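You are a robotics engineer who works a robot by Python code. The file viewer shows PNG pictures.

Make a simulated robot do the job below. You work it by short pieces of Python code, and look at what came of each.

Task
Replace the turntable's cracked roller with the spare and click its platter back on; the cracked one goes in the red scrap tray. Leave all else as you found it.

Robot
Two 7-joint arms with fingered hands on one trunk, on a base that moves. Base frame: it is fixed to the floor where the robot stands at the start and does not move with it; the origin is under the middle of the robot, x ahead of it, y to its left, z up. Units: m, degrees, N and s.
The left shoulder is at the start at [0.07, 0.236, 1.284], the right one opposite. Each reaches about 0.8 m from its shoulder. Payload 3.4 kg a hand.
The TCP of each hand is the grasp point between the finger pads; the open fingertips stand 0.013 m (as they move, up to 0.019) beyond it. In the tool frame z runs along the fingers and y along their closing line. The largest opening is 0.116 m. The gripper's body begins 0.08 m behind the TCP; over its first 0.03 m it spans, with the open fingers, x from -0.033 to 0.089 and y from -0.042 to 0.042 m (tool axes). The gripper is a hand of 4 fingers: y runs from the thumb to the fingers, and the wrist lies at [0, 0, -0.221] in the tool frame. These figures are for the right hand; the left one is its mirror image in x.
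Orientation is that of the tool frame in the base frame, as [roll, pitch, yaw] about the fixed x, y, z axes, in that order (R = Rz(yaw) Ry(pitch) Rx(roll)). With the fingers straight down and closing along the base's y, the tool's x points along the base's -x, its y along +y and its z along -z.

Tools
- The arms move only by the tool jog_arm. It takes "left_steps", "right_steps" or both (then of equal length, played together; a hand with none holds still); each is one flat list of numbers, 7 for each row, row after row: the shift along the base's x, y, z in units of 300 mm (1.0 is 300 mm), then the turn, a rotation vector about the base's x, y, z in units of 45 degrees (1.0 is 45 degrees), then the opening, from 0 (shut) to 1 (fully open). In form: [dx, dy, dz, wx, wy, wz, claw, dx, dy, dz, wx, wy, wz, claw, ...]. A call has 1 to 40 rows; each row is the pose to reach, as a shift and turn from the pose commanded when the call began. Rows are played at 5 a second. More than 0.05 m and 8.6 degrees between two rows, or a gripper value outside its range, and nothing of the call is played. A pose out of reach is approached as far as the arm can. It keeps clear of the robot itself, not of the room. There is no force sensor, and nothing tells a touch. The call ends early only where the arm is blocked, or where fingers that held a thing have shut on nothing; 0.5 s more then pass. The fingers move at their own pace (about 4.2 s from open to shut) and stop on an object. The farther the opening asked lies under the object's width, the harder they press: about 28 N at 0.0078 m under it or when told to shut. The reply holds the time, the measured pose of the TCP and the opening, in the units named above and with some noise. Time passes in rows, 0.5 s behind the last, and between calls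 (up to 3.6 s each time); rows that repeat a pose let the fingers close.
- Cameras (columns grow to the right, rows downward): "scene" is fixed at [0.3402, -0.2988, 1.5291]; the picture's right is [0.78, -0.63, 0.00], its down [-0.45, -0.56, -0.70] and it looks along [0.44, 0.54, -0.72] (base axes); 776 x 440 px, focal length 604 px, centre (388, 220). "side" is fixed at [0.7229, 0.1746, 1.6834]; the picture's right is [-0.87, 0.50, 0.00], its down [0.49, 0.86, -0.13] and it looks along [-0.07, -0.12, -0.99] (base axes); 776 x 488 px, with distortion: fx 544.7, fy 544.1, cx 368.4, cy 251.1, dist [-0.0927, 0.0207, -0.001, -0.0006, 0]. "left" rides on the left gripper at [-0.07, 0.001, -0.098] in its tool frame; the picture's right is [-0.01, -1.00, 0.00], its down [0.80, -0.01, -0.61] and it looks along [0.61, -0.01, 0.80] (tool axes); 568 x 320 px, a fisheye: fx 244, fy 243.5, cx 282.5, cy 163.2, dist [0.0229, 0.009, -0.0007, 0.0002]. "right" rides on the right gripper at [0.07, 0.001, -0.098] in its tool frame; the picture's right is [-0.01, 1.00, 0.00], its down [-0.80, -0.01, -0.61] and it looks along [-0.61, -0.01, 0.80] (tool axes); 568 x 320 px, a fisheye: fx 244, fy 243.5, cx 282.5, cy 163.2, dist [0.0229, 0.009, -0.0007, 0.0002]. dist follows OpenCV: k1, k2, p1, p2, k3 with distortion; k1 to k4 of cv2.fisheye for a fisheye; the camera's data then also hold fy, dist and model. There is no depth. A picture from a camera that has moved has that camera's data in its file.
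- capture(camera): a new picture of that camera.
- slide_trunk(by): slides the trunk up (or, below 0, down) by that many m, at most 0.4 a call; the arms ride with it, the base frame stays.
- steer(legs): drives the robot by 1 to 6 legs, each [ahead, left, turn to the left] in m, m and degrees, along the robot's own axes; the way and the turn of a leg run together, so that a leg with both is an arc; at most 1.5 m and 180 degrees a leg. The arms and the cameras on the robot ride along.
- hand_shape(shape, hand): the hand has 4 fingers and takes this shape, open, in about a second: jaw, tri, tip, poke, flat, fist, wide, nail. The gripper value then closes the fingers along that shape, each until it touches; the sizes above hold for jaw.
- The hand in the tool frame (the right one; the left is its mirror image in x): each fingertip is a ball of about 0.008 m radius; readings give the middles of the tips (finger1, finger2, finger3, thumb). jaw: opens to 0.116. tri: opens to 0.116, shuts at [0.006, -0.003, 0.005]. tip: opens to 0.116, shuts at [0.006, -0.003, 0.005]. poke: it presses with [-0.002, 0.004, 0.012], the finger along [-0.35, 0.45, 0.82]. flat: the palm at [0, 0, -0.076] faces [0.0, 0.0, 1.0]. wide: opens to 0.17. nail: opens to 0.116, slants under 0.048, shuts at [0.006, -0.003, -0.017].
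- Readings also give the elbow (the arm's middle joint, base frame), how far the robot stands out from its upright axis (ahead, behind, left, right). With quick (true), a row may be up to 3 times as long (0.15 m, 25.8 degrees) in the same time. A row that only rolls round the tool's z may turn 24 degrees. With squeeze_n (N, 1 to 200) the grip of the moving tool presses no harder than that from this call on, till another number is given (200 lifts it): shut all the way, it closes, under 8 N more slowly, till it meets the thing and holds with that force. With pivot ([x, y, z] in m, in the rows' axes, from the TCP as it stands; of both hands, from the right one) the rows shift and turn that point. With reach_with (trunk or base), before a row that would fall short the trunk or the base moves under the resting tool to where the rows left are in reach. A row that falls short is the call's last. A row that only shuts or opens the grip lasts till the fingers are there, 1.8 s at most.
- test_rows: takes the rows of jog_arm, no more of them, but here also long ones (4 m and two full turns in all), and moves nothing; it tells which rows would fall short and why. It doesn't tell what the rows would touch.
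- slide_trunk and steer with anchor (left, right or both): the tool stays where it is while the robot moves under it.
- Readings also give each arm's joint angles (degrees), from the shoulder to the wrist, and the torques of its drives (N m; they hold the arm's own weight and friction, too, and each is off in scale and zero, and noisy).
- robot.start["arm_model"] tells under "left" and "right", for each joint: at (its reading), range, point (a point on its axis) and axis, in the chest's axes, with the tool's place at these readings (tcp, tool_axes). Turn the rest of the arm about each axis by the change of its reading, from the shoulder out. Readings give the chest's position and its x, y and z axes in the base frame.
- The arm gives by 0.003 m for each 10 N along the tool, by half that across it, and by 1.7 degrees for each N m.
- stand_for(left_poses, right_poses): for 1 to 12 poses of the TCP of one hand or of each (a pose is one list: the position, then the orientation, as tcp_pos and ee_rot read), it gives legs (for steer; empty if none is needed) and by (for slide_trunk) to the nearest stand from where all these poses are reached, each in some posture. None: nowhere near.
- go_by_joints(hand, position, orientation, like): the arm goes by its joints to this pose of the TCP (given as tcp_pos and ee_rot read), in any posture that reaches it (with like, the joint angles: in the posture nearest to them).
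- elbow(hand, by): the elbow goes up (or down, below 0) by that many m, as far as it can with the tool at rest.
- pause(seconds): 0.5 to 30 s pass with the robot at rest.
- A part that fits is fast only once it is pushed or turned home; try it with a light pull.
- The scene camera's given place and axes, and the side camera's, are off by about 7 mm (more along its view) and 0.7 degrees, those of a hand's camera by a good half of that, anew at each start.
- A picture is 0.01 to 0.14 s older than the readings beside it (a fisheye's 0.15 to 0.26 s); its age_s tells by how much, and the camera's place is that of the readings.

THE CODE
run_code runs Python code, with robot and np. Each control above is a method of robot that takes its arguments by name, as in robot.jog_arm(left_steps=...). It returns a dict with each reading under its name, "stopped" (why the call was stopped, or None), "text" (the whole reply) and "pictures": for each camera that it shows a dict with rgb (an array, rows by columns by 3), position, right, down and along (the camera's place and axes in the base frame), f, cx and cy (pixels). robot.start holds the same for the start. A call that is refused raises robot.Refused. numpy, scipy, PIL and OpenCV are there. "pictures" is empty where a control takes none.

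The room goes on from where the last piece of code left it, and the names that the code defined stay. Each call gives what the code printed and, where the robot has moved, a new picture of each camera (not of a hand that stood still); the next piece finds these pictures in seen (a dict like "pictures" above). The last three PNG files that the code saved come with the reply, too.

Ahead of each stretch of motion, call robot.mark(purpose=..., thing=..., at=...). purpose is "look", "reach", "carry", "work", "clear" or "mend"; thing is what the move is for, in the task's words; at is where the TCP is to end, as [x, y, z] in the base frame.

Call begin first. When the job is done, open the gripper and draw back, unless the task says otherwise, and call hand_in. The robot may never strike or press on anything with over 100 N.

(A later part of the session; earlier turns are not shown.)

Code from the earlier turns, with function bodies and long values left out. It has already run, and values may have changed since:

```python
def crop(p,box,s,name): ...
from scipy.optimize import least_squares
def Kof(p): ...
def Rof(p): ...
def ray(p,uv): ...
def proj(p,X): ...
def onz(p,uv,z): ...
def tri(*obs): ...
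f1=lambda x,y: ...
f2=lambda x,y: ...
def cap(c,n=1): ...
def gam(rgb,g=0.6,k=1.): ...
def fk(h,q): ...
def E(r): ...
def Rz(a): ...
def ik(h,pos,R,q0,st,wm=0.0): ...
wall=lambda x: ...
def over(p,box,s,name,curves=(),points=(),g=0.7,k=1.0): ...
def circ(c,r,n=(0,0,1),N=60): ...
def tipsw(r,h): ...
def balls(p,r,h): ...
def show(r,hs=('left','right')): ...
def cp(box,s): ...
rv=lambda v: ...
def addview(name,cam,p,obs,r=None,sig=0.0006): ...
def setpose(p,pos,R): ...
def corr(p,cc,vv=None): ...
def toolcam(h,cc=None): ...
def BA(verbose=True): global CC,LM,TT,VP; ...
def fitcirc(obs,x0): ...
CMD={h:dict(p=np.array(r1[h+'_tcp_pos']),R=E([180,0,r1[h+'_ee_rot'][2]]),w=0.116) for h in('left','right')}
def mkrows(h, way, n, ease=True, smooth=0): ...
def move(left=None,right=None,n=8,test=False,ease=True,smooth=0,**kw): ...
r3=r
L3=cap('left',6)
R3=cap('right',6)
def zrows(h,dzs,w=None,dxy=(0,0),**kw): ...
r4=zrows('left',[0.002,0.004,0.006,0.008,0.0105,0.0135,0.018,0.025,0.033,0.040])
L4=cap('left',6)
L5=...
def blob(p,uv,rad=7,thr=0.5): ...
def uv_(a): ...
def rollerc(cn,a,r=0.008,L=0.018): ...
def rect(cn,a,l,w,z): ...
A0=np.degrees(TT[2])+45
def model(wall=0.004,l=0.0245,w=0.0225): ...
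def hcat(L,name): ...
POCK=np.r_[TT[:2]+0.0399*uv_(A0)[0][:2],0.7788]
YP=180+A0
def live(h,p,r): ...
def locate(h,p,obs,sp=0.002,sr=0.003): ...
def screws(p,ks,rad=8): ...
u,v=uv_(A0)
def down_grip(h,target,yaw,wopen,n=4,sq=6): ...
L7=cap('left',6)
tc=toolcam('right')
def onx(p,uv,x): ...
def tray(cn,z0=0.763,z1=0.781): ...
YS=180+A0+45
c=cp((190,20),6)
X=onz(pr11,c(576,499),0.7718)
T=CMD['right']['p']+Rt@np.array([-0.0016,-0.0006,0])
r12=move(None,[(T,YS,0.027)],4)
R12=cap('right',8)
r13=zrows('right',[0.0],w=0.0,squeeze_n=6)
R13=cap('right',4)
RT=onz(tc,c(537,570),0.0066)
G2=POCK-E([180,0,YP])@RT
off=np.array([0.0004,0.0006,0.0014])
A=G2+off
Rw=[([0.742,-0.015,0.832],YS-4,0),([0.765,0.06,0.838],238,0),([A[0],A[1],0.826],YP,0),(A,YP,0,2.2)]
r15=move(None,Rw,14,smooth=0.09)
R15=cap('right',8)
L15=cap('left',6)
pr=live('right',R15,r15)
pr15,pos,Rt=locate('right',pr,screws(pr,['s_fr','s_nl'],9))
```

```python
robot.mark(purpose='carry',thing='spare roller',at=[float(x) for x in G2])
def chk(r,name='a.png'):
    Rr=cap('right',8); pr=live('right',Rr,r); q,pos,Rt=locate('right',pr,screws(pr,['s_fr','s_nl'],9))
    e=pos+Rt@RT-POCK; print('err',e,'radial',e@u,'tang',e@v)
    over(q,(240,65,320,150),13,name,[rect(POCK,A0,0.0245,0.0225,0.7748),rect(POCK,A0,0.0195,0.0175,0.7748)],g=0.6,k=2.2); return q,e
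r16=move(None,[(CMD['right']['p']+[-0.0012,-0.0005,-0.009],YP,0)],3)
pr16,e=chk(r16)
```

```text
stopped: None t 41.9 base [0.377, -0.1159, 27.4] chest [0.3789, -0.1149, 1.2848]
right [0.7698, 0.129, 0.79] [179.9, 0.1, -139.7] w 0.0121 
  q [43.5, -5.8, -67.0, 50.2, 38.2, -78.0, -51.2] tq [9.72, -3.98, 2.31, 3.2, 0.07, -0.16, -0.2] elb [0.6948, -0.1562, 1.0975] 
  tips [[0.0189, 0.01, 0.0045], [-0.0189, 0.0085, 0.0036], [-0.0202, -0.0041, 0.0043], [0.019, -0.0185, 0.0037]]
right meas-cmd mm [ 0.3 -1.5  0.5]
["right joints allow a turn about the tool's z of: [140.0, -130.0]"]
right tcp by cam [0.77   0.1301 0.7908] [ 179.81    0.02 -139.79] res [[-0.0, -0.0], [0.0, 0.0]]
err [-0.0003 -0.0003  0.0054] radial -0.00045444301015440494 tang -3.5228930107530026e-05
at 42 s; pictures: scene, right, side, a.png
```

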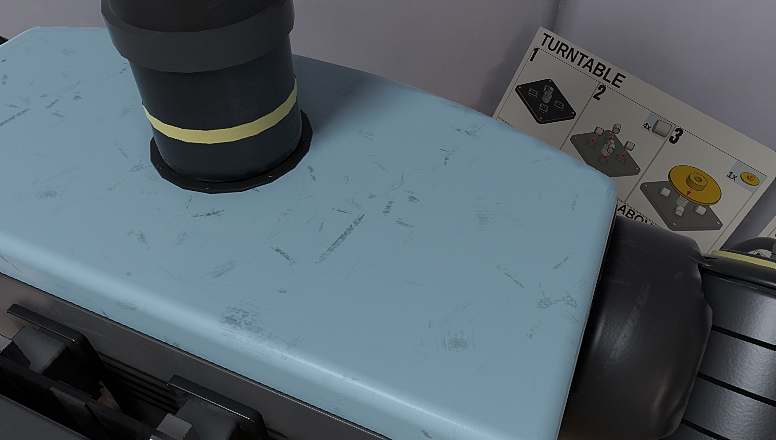

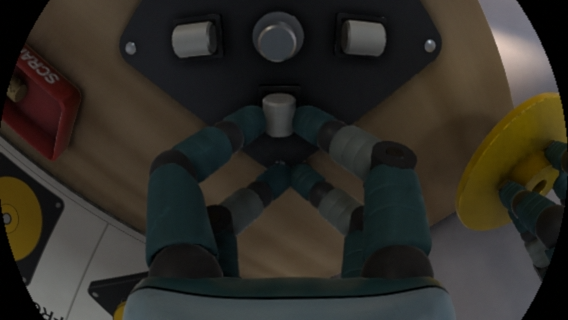

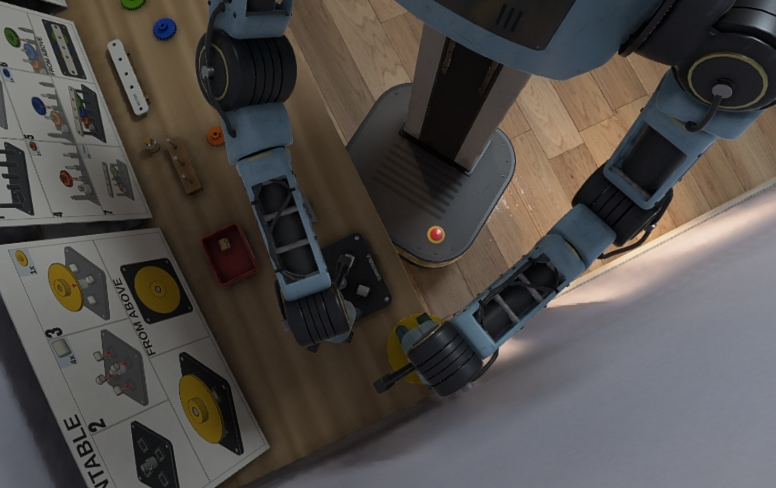

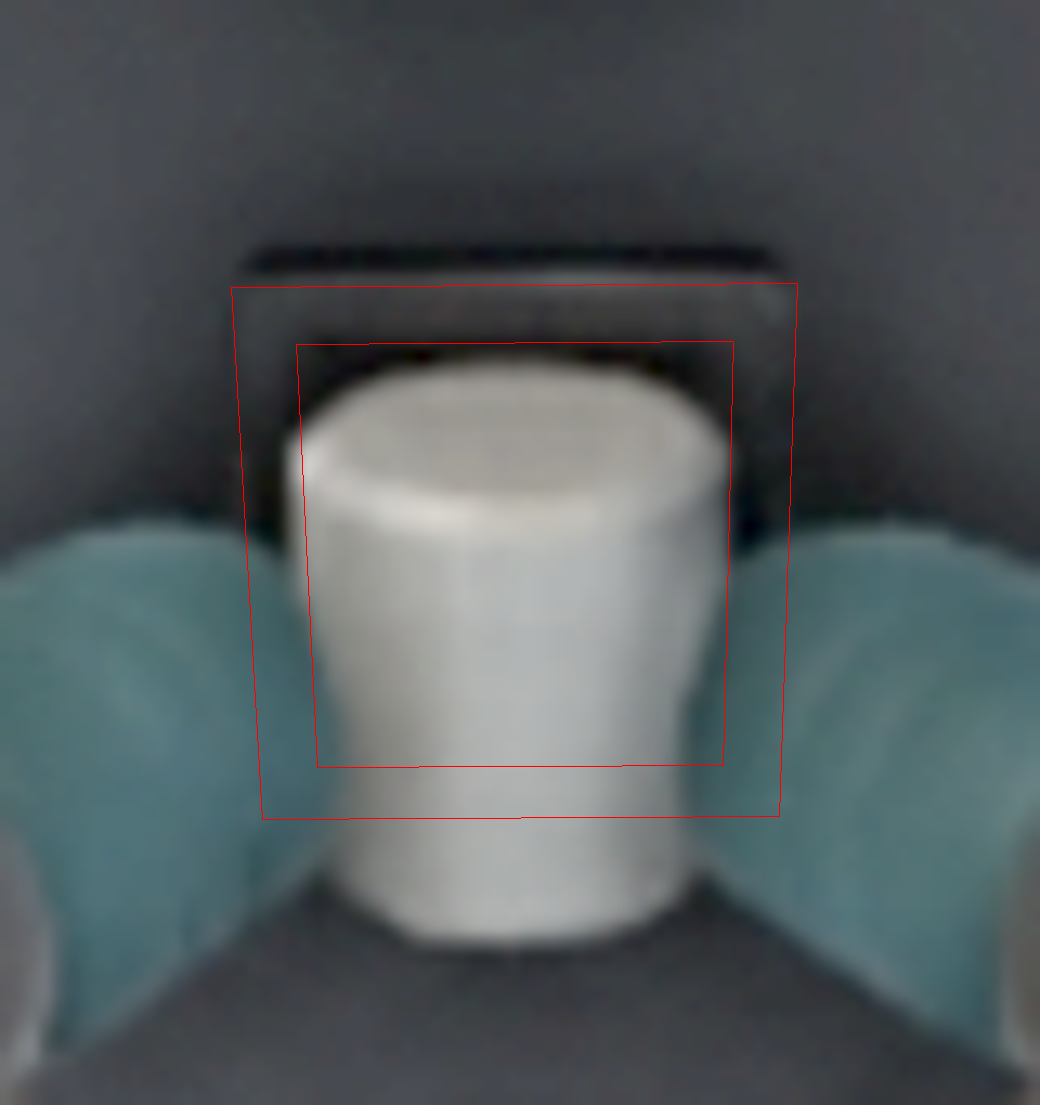

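```python
r17=move(None,[(CMD['right']['p']+[0.0003,0.0002,-0.0053],YP,0)],3)
pr17,e=chk(r17); L17=cap('left',6)
hcat([over(L7,(445,0,535,70),7,None,g=0.6),over(L17,(445,0,535,70),7,None,g=0.6)],'b.png')
```

```text
stopped: None t 42.8 base [0.3771, -0.1158, 27.4] chest [0.3787, -0.1148, 1.2849]
right [0.7691, 0.1303, 0.7862] [179.8, 0.1, -139.7] w 0.0122 
  q [43.6, -6.5, -67.0, 48.4, 38.2, -77.1, -51.7] tq [7.32, -3.15, 1.43, 2.14, 0.37, -0.47, -0.23] elb [0.6908, -0.1505, 1.0965] 
  tips [[0.0191, 0.0098, 0.0044], [-0.0189, 0.0085, 0.0036], [-0.0202, -0.0041, 0.0043], [0.0175, -0.0177, 0.0028]]
right meas-cmd mm [-0.7 -0.4  2. ]
["right joints allow a turn about the tool's z of: [130.0, -130.0]"]
right tcp by cam [0.77   0.1305 0.7857] [ 179.82   -0.01 -139.79] res [[-0.0, -0.1], [-0.0, 0.1]]
err [-0.0003  0.0001  0.0003] radial -0.00017019919658891689 tang 0.00029456474277154667
at 43 s; pictures: scene, right, side, a.png, b.png
```

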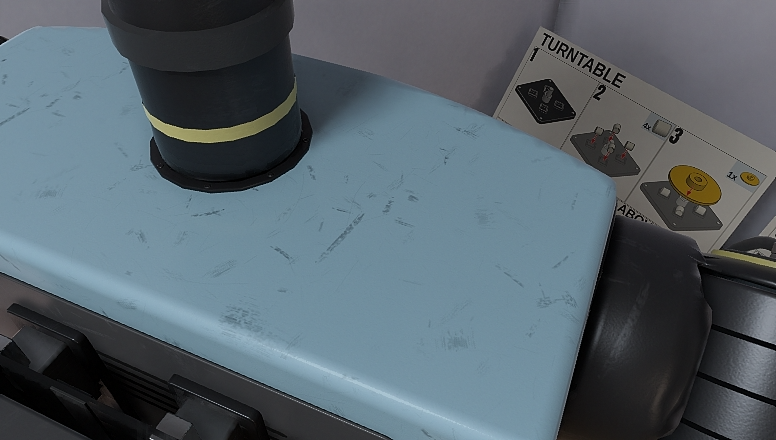

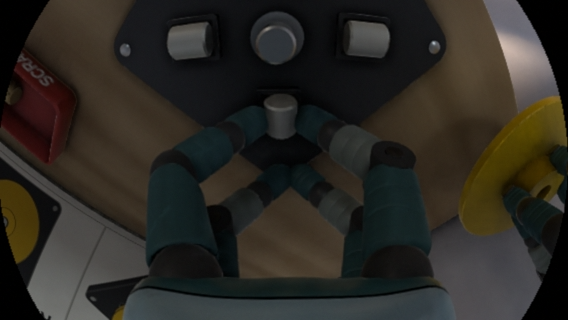

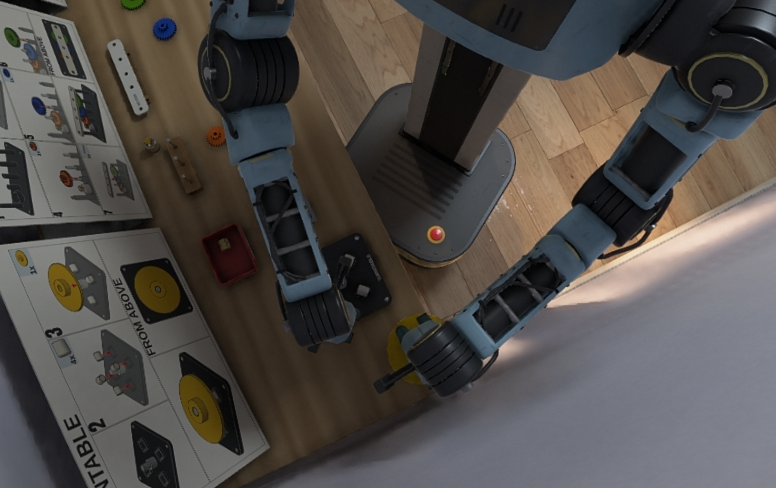

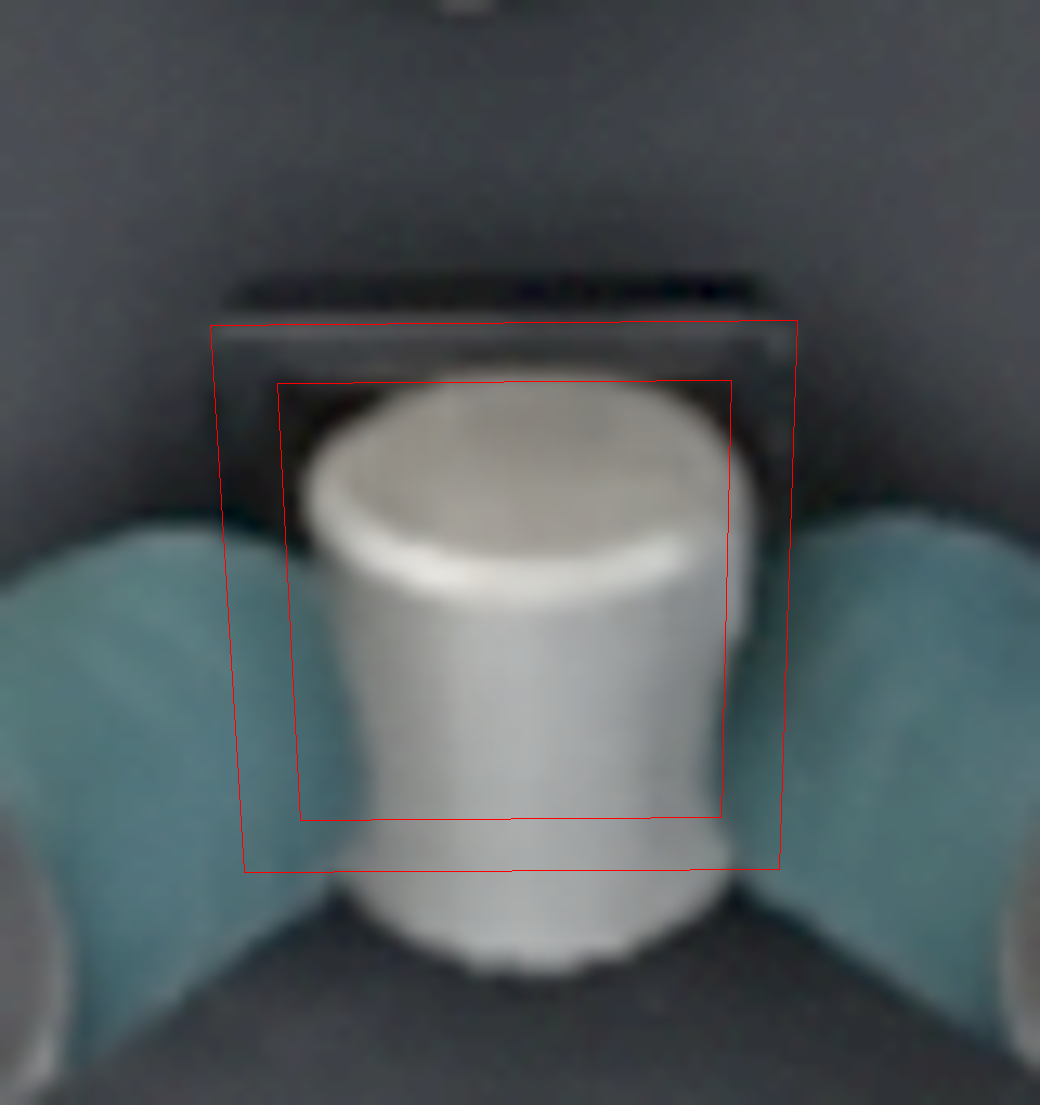

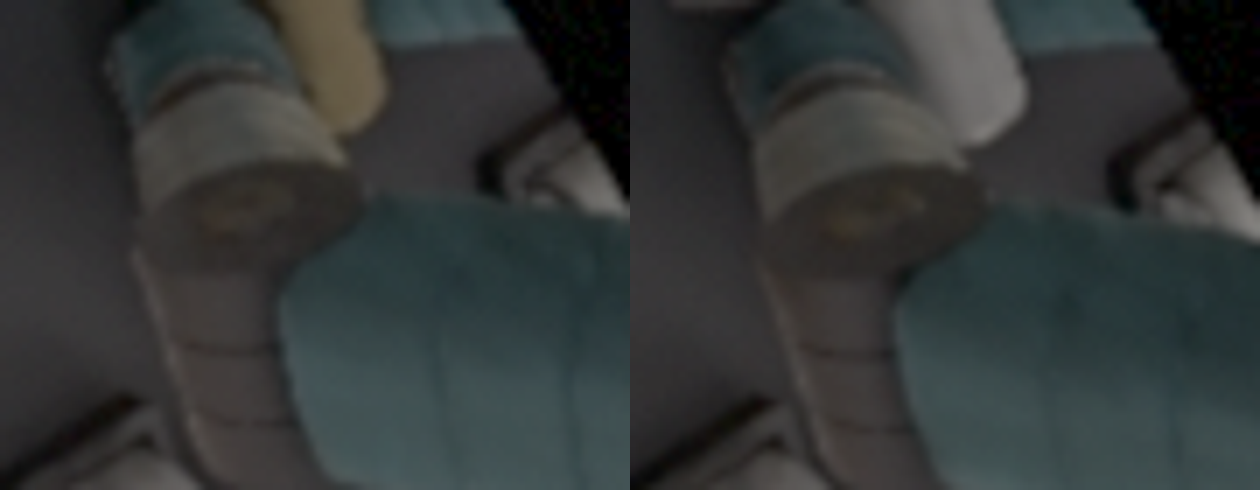

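```python
robot.mark(purpose='mend',thing='spare roller',at=[float(x) for x in G2+0.001*u])
p0=CMD['right']['p'].copy(); s=0.0011*u-0.0005*v
D=[[0,0,0.002]+0.4*s,[0,0,0.002]+s,[0,0,0.0008]+s,[0,0,-0.0002]+s]
rows=[[*(np.array(d)/0.3),0,0,0,0] for d in D]
r18=robot.jog_arm(right_steps=[float(x) for x in np.ravel(rows)]); CMD['right']['p']=p0+D[-1]; show(r18,('right',))
pr18,e=chk(r18); L18=cap('left',6)
hcat([over(L7,(445,0,535,70),7,None,g=0.6),over(L18,(445,0,535,70),7,None,g=0.6)],'b.png')
```

```text
stopped: None t 44.0 base [0.377, -0.1159, 27.4] chest [0.3778, -0.1132, 1.285]
right [0.7702, 0.1301, 0.7851] [179.8, 0.0, -139.7] w 0.0122 
  q [43.7, -6.8, -66.9, 47.5, 38.3, -76.8, -52.2] tq [8.68, -2.45, 1.7, 2.23, 0.06, -0.11, -0.23] elb [0.6924, -0.1515, 1.0971] 
  tips [[0.0188, 0.0094, 0.0036], [-0.0189, 0.0085, 0.0036], [-0.0202, -0.0041, 0.0043], [0.0177, -0.0173, 0.0039]]
right tcp by cam [0.7708 0.1303 0.7849] [ 179.77   -0.07 -139.79] res [[-0.0, -0.1], [-0.0, 0.1]]
err [ 0.0004 -0.0001 -0.0005] radial 0.00025304849592738344 tang -0.00034206023514145404
at 44 s; pictures: scene, side, a.png, b.png
```

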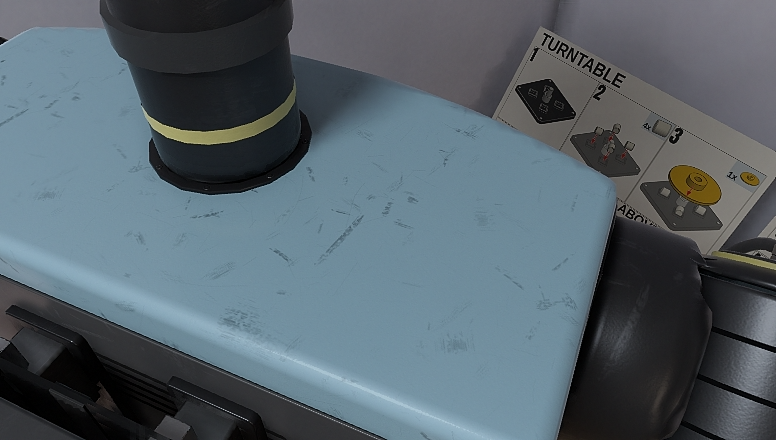

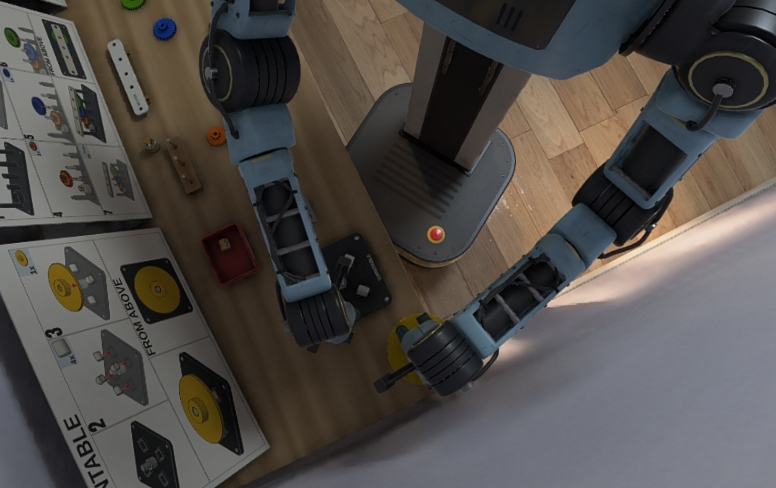

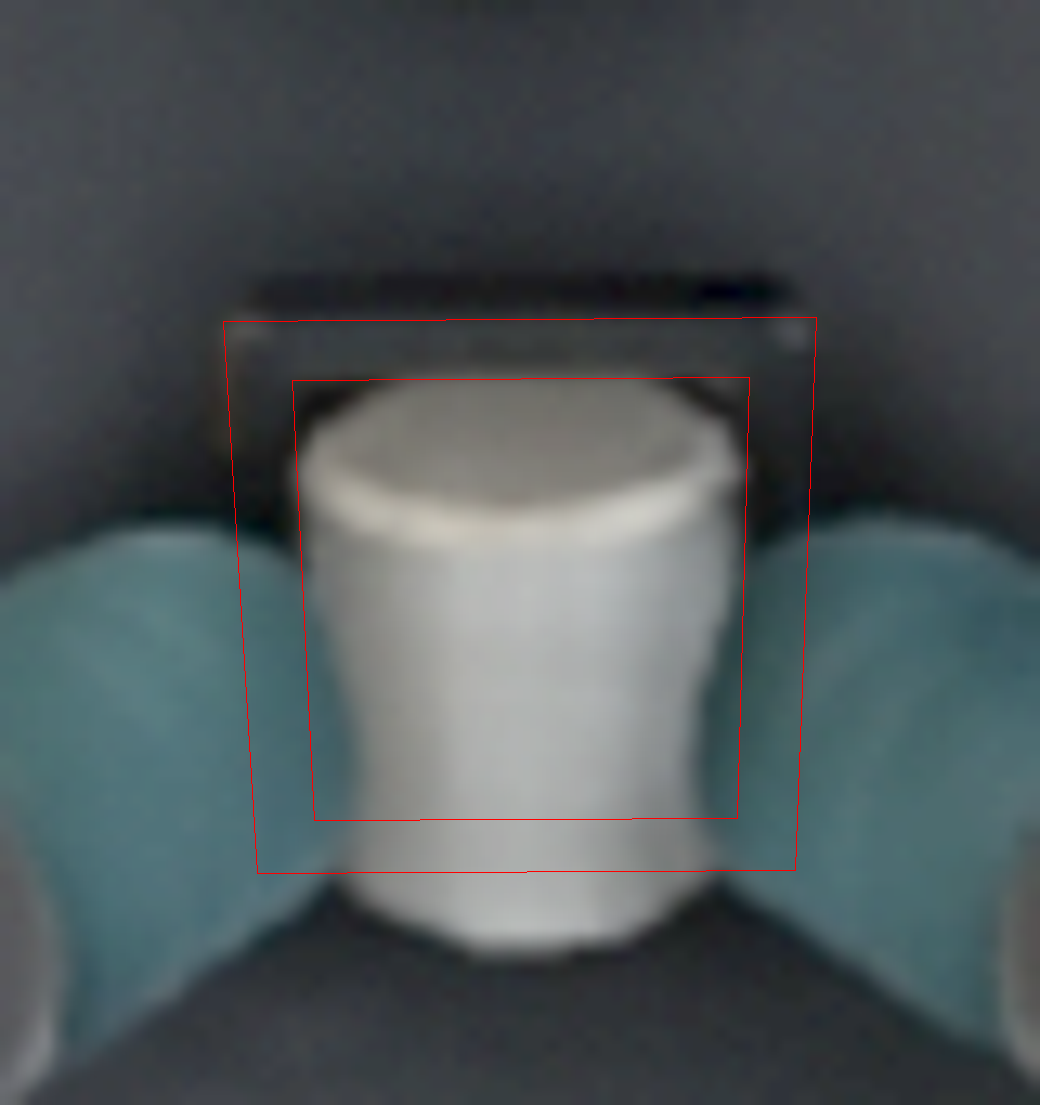

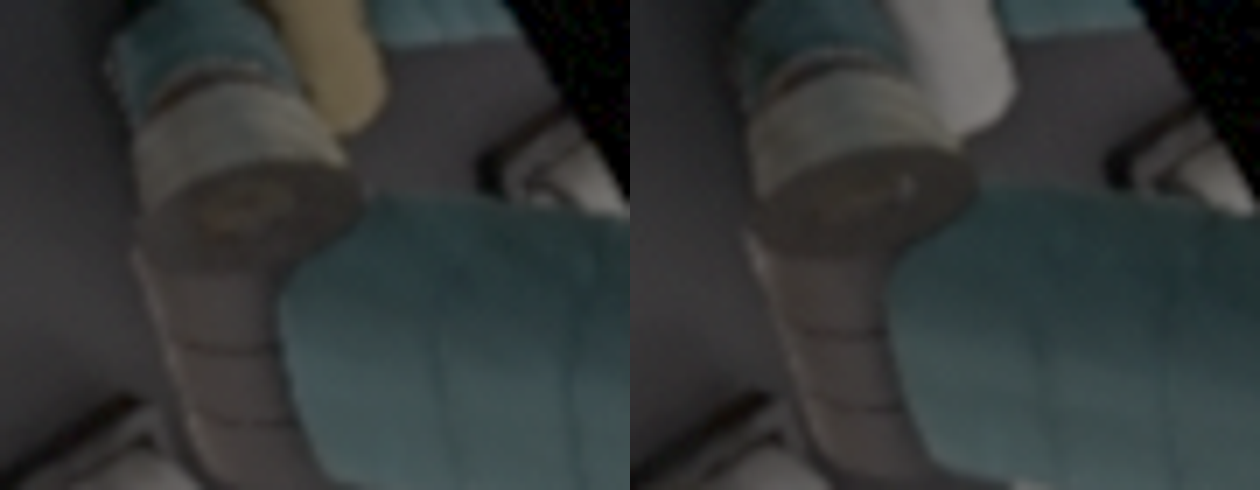

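```python
robot.mark(purpose='clear',thing='spare roller',at=[0.771,0.13,0.828])
r19=zrows('right',[0.0,0.005,0.015,0.03,0.044],w=0.031)
R19=cap('right',8); L19=cap('left',6); pr=live('right',R19,r19)
pr19,pos,Rt=locate('right',pr,screws(pr,['s_fr','s_nl'],7))
over(pr19,(200,0,380,150),7,'a.png',model(),g=0.6,k=1.5)
hcat([over(L5,(435,0,535,120),6.5,None,g=0.6),over(L19,(435,0,535,120),6.5,None,g=0.6)],'b.png')
hcat([over(L4,(165,20,390,220),3,None,g=0.6),over(L19,(165,20,390,220),3,None,g=0.6)],'c.png')
show(r19,('left',))
```

```text
stopped: None t 46.1 base [0.377, -0.1159, 27.4] chest [0.3793, -0.1138, 1.2852]
right [0.7704, 0.1318, 0.8282] [179.8, 0.1, -139.7] w 0.0301 
  q [44.6, -3.1, -65.6, 59.1, 38.7, -84.8, -48.7] tq [10.57, -3.72, 2.99, 3.37, 0.17, -0.28, -0.27] elb [0.7068, -0.1645, 1.0992] 
  tips [[0.019, 0.0232, 0.005], [-0.0189, 0.0231, 0.006], [-0.019, -0.0232, 0.0056], [0.018, -0.0241, 0.0051]]
meas-cmd mm [-0.6  0.7  0.2]
["right joints allow a turn about the tool's z of: [140.0, -130.0]"]
right tcp by cam [0.7699 0.1316 0.8235] [ 179.8     0.14 -139.76] res [[0.1, -0.1], [-0.1, 0.0]]
stopped: None t 46.1 base [0.377, -0.1159, 27.4] chest [0.3793, -0.1138, 1.2852]
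left [0.6649, 0.2485, 0.8259] [-179.9, -0.1, 180.0] w 0.021 
  q [7.5, 11.7, -17.6, 97.0, 13.6, -100.5, 81.5] tq [7.35, 0.27, 1.21, 5.14, -0.02, -0.02, 0.02] elb [0.3647, 0.1963, 1.0218] 
  tips [[-0.019, 0.0144, 0.0032], [0.0189, 0.011, 0.0017], [0.0186, -0.0143, 0.0024], [-0.0204, -0.0147, 0.0023]]
at 46 s; pictures: scene, right, side, a.png, b.png, c.png
```

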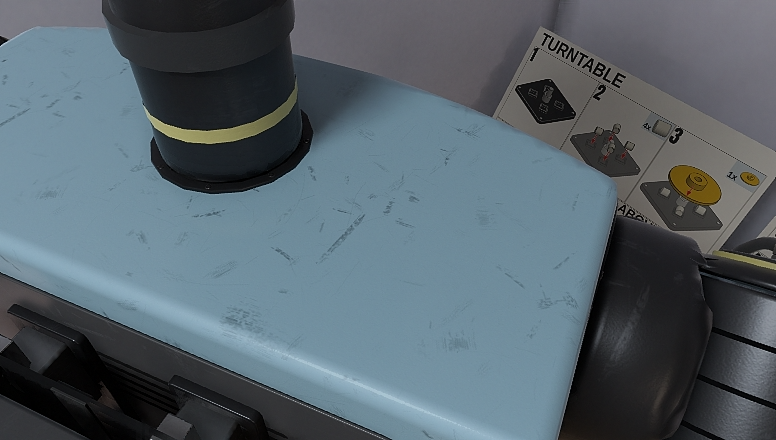

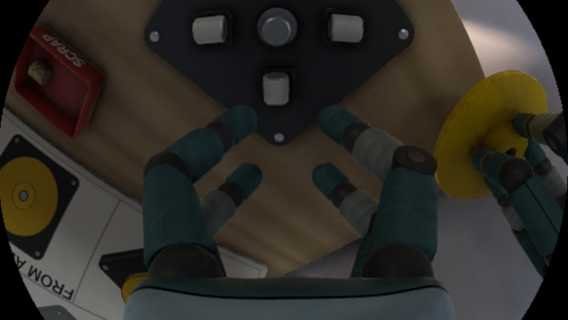

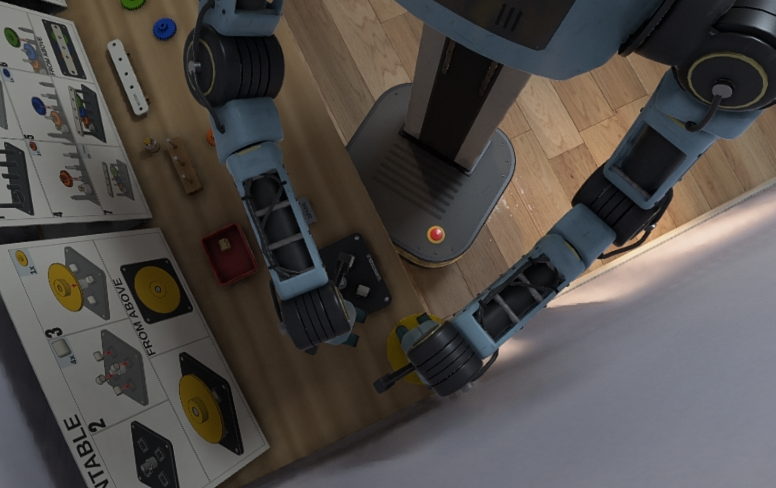

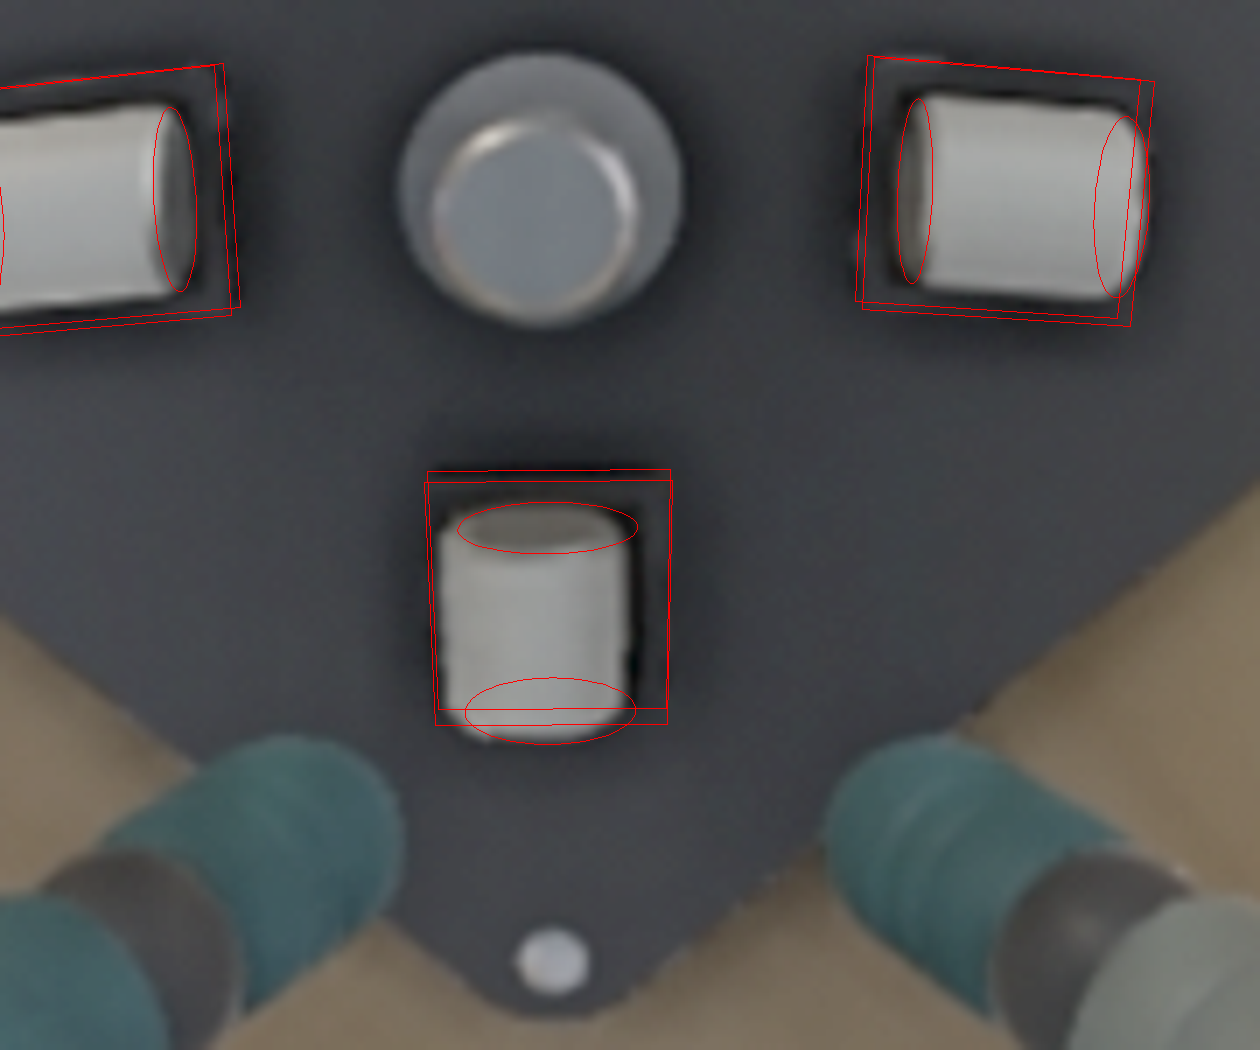

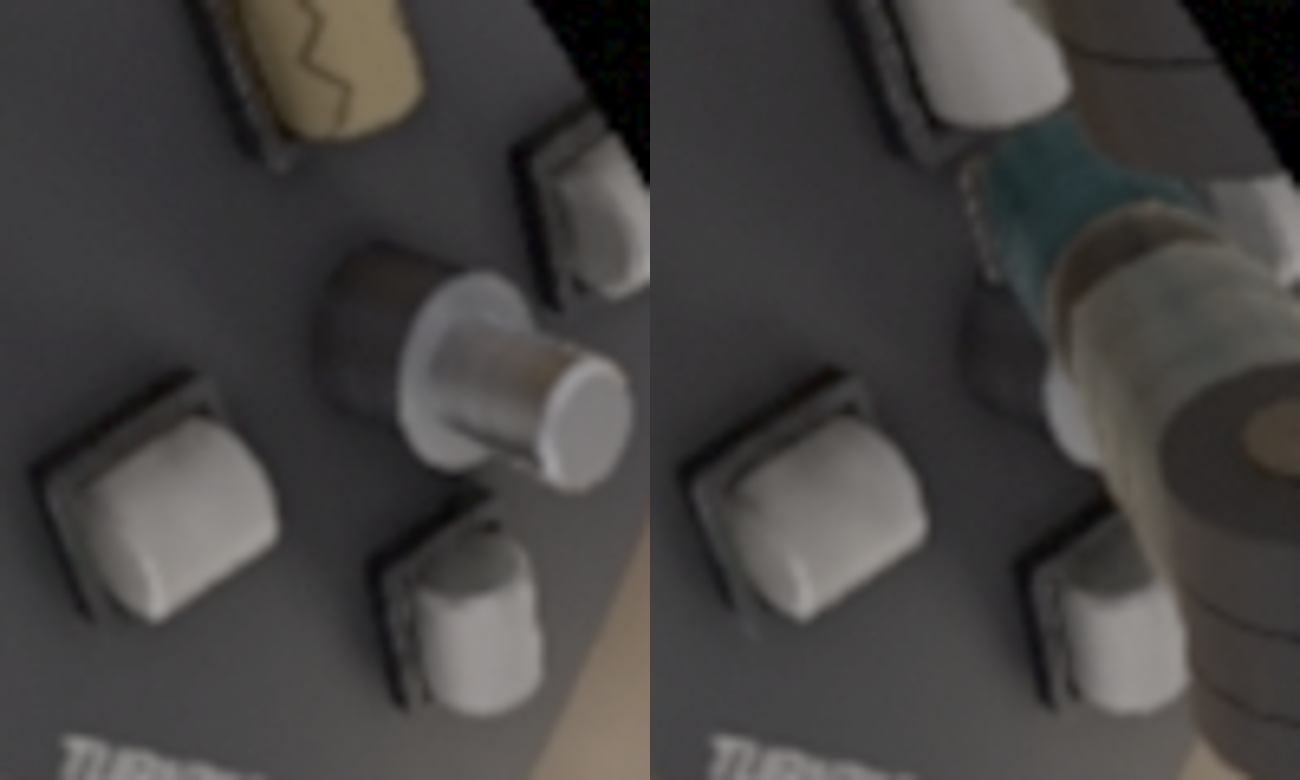

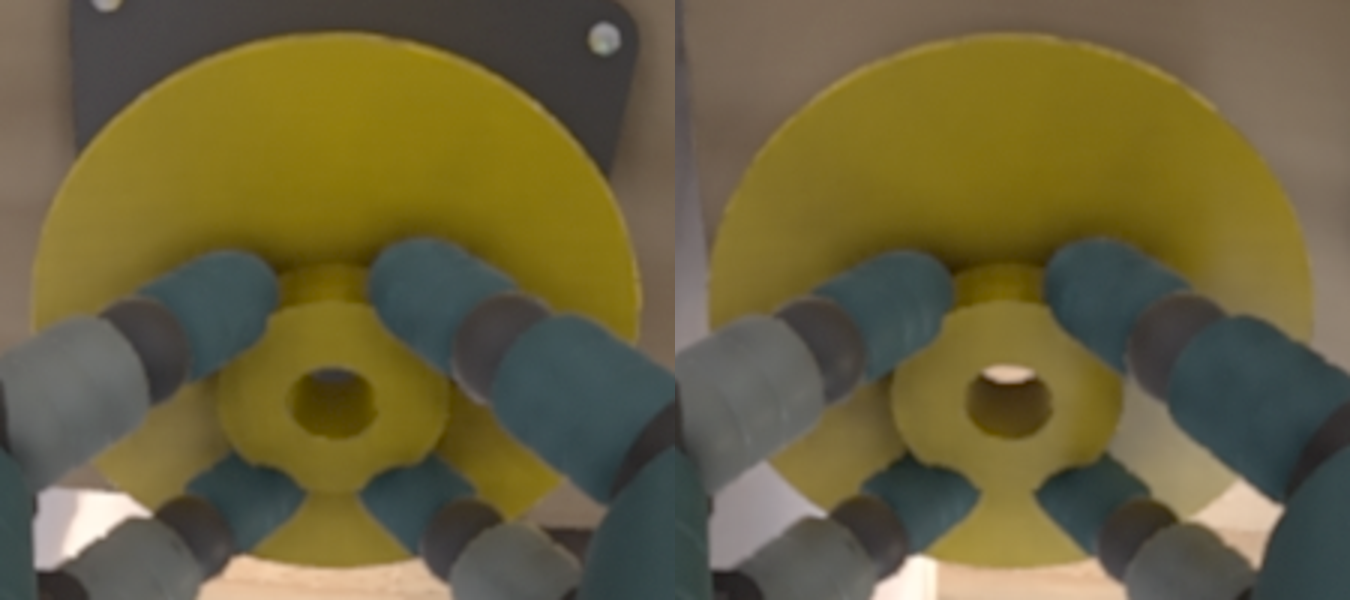

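```python
from scipy.ndimage import map_coordinates, gaussian_filter
tl=toolcam('left')
def edgepts(img,p,cn,rad,n=(0,0,1),N=120,w=3.5,sign=-1,minc=8):
    C=circ(cn,rad,n,N)[:-1]; U=proj(p,C); U2=proj(p,cn+(C-cn)*1.02); Nn=U2-U; Nn/=np.linalg.norm(Nn,axis=1)[:,None]
    s=np.arange(-w,w+.01,0.1); out=[]
    for a,b in zip(U,Nn):
        q=a+np.outer(s,b); val=map_coordinates(img,[q[:,1],q[:,0]],order=3); g=sign*np.gradient(val,0.1); i=g.argmax()
        if 3<i<len(s)-4 and g[i]>minc: out.append(q[i])
    return np.array(out)
def yel(p):
    a=p['rgb'].astype(float); return gaussian_filter(100*((a[...,0]+a[...,1])/2-a[...,2])/(a.sum(2)/3+5),0.5)
def onplane(p,uv,cn,n):
    d=ray(p,uv); o=p['position']; return o+d*(((cn-o)@n)/(d@n))[:,None]
def platter_pose(p,name=None,R=0.0565):
    x=np.array([-0.001,-0.001,0.0145,0,0]); Y=yel(p)
    for it in range(3):
        n=np.array([x[3],x[4],1.]);n/=np.linalg.norm(n)
        U=edgepts(Y,tl,x[:3],R,n,w=5 if it==0 else 2.5,minc=12)
        def f(x):
            n=np.array([x[3],x[4],1.]);n/=np.linalg.norm(n)
            return (np.linalg.norm(onplane(tl,U,x[:3],n)-x[:3],axis=1)-R)*1000
        s=least_squares(f,x,x_scale=[.001,.001,.001,.02,.02],loss='cauchy',f_scale=0.25); x=s.x
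    print('platter',x[:3]*1000,'tilt',np.degrees(x[3:]),len(U),np.median(np.abs(s.fun)).round(2)); return x
PP={k:platter_pose(p) for k,p in [('L3',L3),('L4',L4),('L5',L5),('L18',L18),('L19',L19)]}
def tcp_of(q,h):
    t=toolcam(h); Rt=Rof(q)@Rof(t).T; return q['position']-Rt@t['position'],Rt
for k,rr,p in(('L3',r3,L3),('L4',r4,L4)):
    pl=live('left',p,rr); q,pos,Rt=locate('left',pl,screws(pl,['s_fl','s_fr'],9)); print(k,'platter world',pos+Rt@PP[k][:3],'post',LM['post'])
pl=live('left',L19,r19); c=cp((385,0),7); ob=screws(pl,['s_nl'],7); ob.update(screws(pl,['s_nr'],4.5)); q,pos,Rt=locate('left',pl,ob)
Xs=onz(pr19,cp((200,0),7)(534,623),0.7788); print('spare',Xs-POCK)
hcat([over(VP['L5'],(455,0,515,40),11,None,rollerc(LM['rolFL'],A0),g=0.6),over(q,(455,0,515,40),11,None,rollerc(Xs,A0),g=0.6)],'a.png')
```

```text
platter [-2.2485 -1.3483 12.7243] tilt [-0.9613  0.7091] 81 0.15
platter [-2.1784 -1.7528 15.8245] tilt [1.5173 0.7273] 82 0.16
platter [-0.5722 -1.6639 14.9251] tilt [-0.7269  0.2204] 76 0.13
platter [-0.6542 -1.7579 14.9733] tilt [-0.5973  0.3392] 77 0.15
platter [-0.6183 -1.7324 15.0868] tilt [-0.5077  0.3898] 77 0.16
left tcp by cam [0.7252 0.0893 0.8046] [179.95  -0.26 179.72] res [[0.0, -0.1], [-0.0, 0.1]]
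L3 platter world [0.7274 0.088  0.7919] post [0.7269 0.0882 0.805 ]
left tcp by cam [0.7264 0.0886 0.8474] [179.87  -0.2  179.96] res [[-0.0, -0.1], [0.0, 0.1]]
L4 platter world [0.7285 0.0869 0.8315] post [0.7269 0.0882 0.805 ]
left tcp by cam [0.6651 0.2498 0.8258] [ 179.98   -0.17 -179.95] res [[-0.0, 0.0], [0.0, -0.1]]
spare [ 0.0011 -0.0008  0.    ]
at 46 s; pictures: a.png
```

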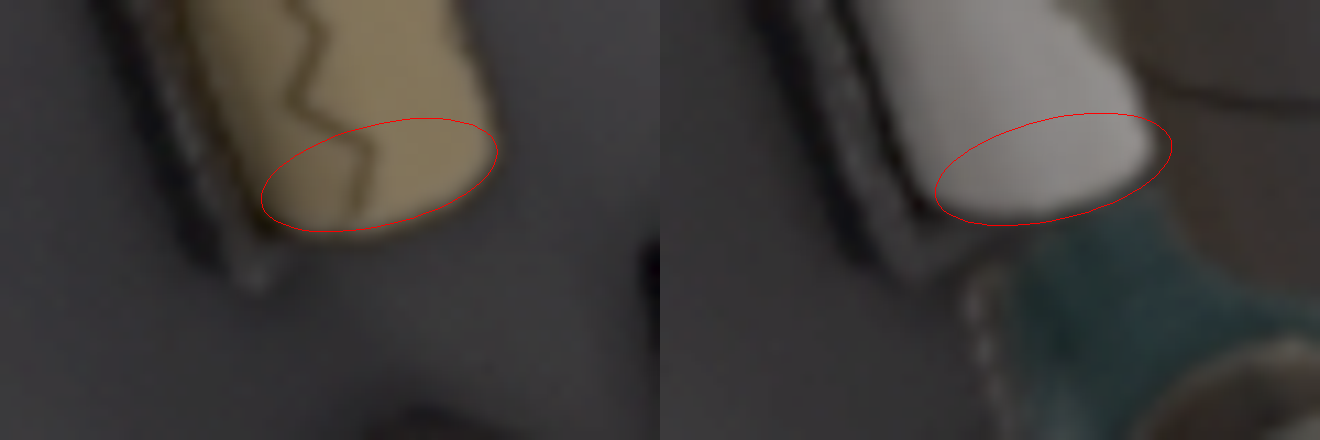

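```python
c8=cp((220,150),8)
def ony(p,uv,y):
    d=ray(p,uv); o=p['position']; return o+d*(y-o[1])/d[1]
q3,_,_=locate('right',live('right',R3,r3),{'s_fr':c8(234,225),'s_fl':c8(261,692),'post':c8(614,673)})
print('hole R3',ony(q3,c8(614,673),0.0882),'hole R4',ony(q3,c8(611,920),0.0866))
print('hole tool L3',onz(tl,(273.6,154.0),0.0), 'now',onz(tl,(275.8,153.8),0.0005))
HT=onz(tl,(275.8,153.8),0.0005)
PL=LM['post']-E([180,0,180])@HT; print('left target',PL)
Lw=[([0.68,0.215,0.846],180,0),([PL[0],PL[1],0.848],180,0),([PL[0],PL[1],0.832],180,0,3)]
Rw=[([0.762,0.05,0.858],240,0.065),([0.729,-0.062,0.872],270,0.105),([0.729,-0.0625,0.872],270,0.116,70)]
t=move(Lw,Rw,15,test=True,smooth=0.08)
if t.startswith('every'):
    robot.mark(purpose='carry',thing='platter',at=[float(PL[0]),float(PL[1]),0.832])
    r20=move(Lw,Rw,15,smooth=0.08)
    L20=cap('left',8); R20=cap('right',8)
    over(L20,(130,0,420,250),4,'a.png',g=0.55); over(R20,(210,135,370,280),8,'b.png',g=0.55)
```

```text
right tcp by cam [ 0.7347 -0.0793  0.8746] [179.83   0.34 -91.91] res [[-0.3, -0.1], [0.5, 0.3], [-0.1, -0.1]]
hole R3 [0.7267 0.0882 0.8052] hole R4 [0.7286 0.0866 0.8486]
hole tool L3 [-0.0015 -0.001   0.    ] now [-0.0012 -0.0021  0.0005]
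left target [0.7256 0.0903 0.8055]
every row is in reach
left fingertips at the last pose, as now bent (base frame): [[0.745, 0.105, 0.83], [0.707, 0.102, 0.831], [0.707, 0.077, 0.83], [0.747, 0.076, 0.831]]
right fingertips at the last pose, as now bent (base frame): [[0.706, -0.083, 0.867], [0.706, -0.045, 0.867], [0.752, -0.045, 0.867], [0.753, -0.082, 0.867]]
stopped: None t 50.2 base [0.377, -0.1159, 27.4] chest [0.3786, -0.1161, 1.2844]
left [0.7264, 0.0908, 0.8337] [-179.9, -0.1, 180.0] w 0.021 
  q [12.1, -6.4, -32.7, 87.3, 1.2, -100.9, 96.0] tq [7.07, -4.12, 0.0, 5.5, 0.02, 0.06, -0.01] elb [0.4264, 0.1203, 1.0261] 
  tips [[-0.019, 0.0144, 0.0032], [0.0189, 0.011, 0.0017], [0.0186, -0.0143, 0.0024], [-0.0204, -0.0147, 0.0023]]
right [0.7293, -0.064, 0.8723] [180.0, 0.0, -90.3] w 0.1159 
  q [37.9, 41.2, -72.8, 118.1, 47.7, -90.1, -81.5] tq [6.96, 1.76, 3.62, 3.04, 0.1, -0.26, -0.19] elb [0.7491, -0.3681, 1.1112] 
  tips [[0.0201, 0.0662, 0.0049], [-0.0195, 0.0661, 0.0048], [-0.0195, -0.0668, 0.0043], [0.0185, -0.0659, 0.0049]]
left meas-cmd mm [0.8 0.5 1.7]
right meas-cmd mm [ 0.3 -1.5  0.3]
["left joints allow a turn about the tool's z of: [310.0, -10.0]", "right joints allow a turn about the tool's z of: [290.0, -100.0]"]
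at 50 s; pictures: scene, right, left, side, a.png, b.png
```

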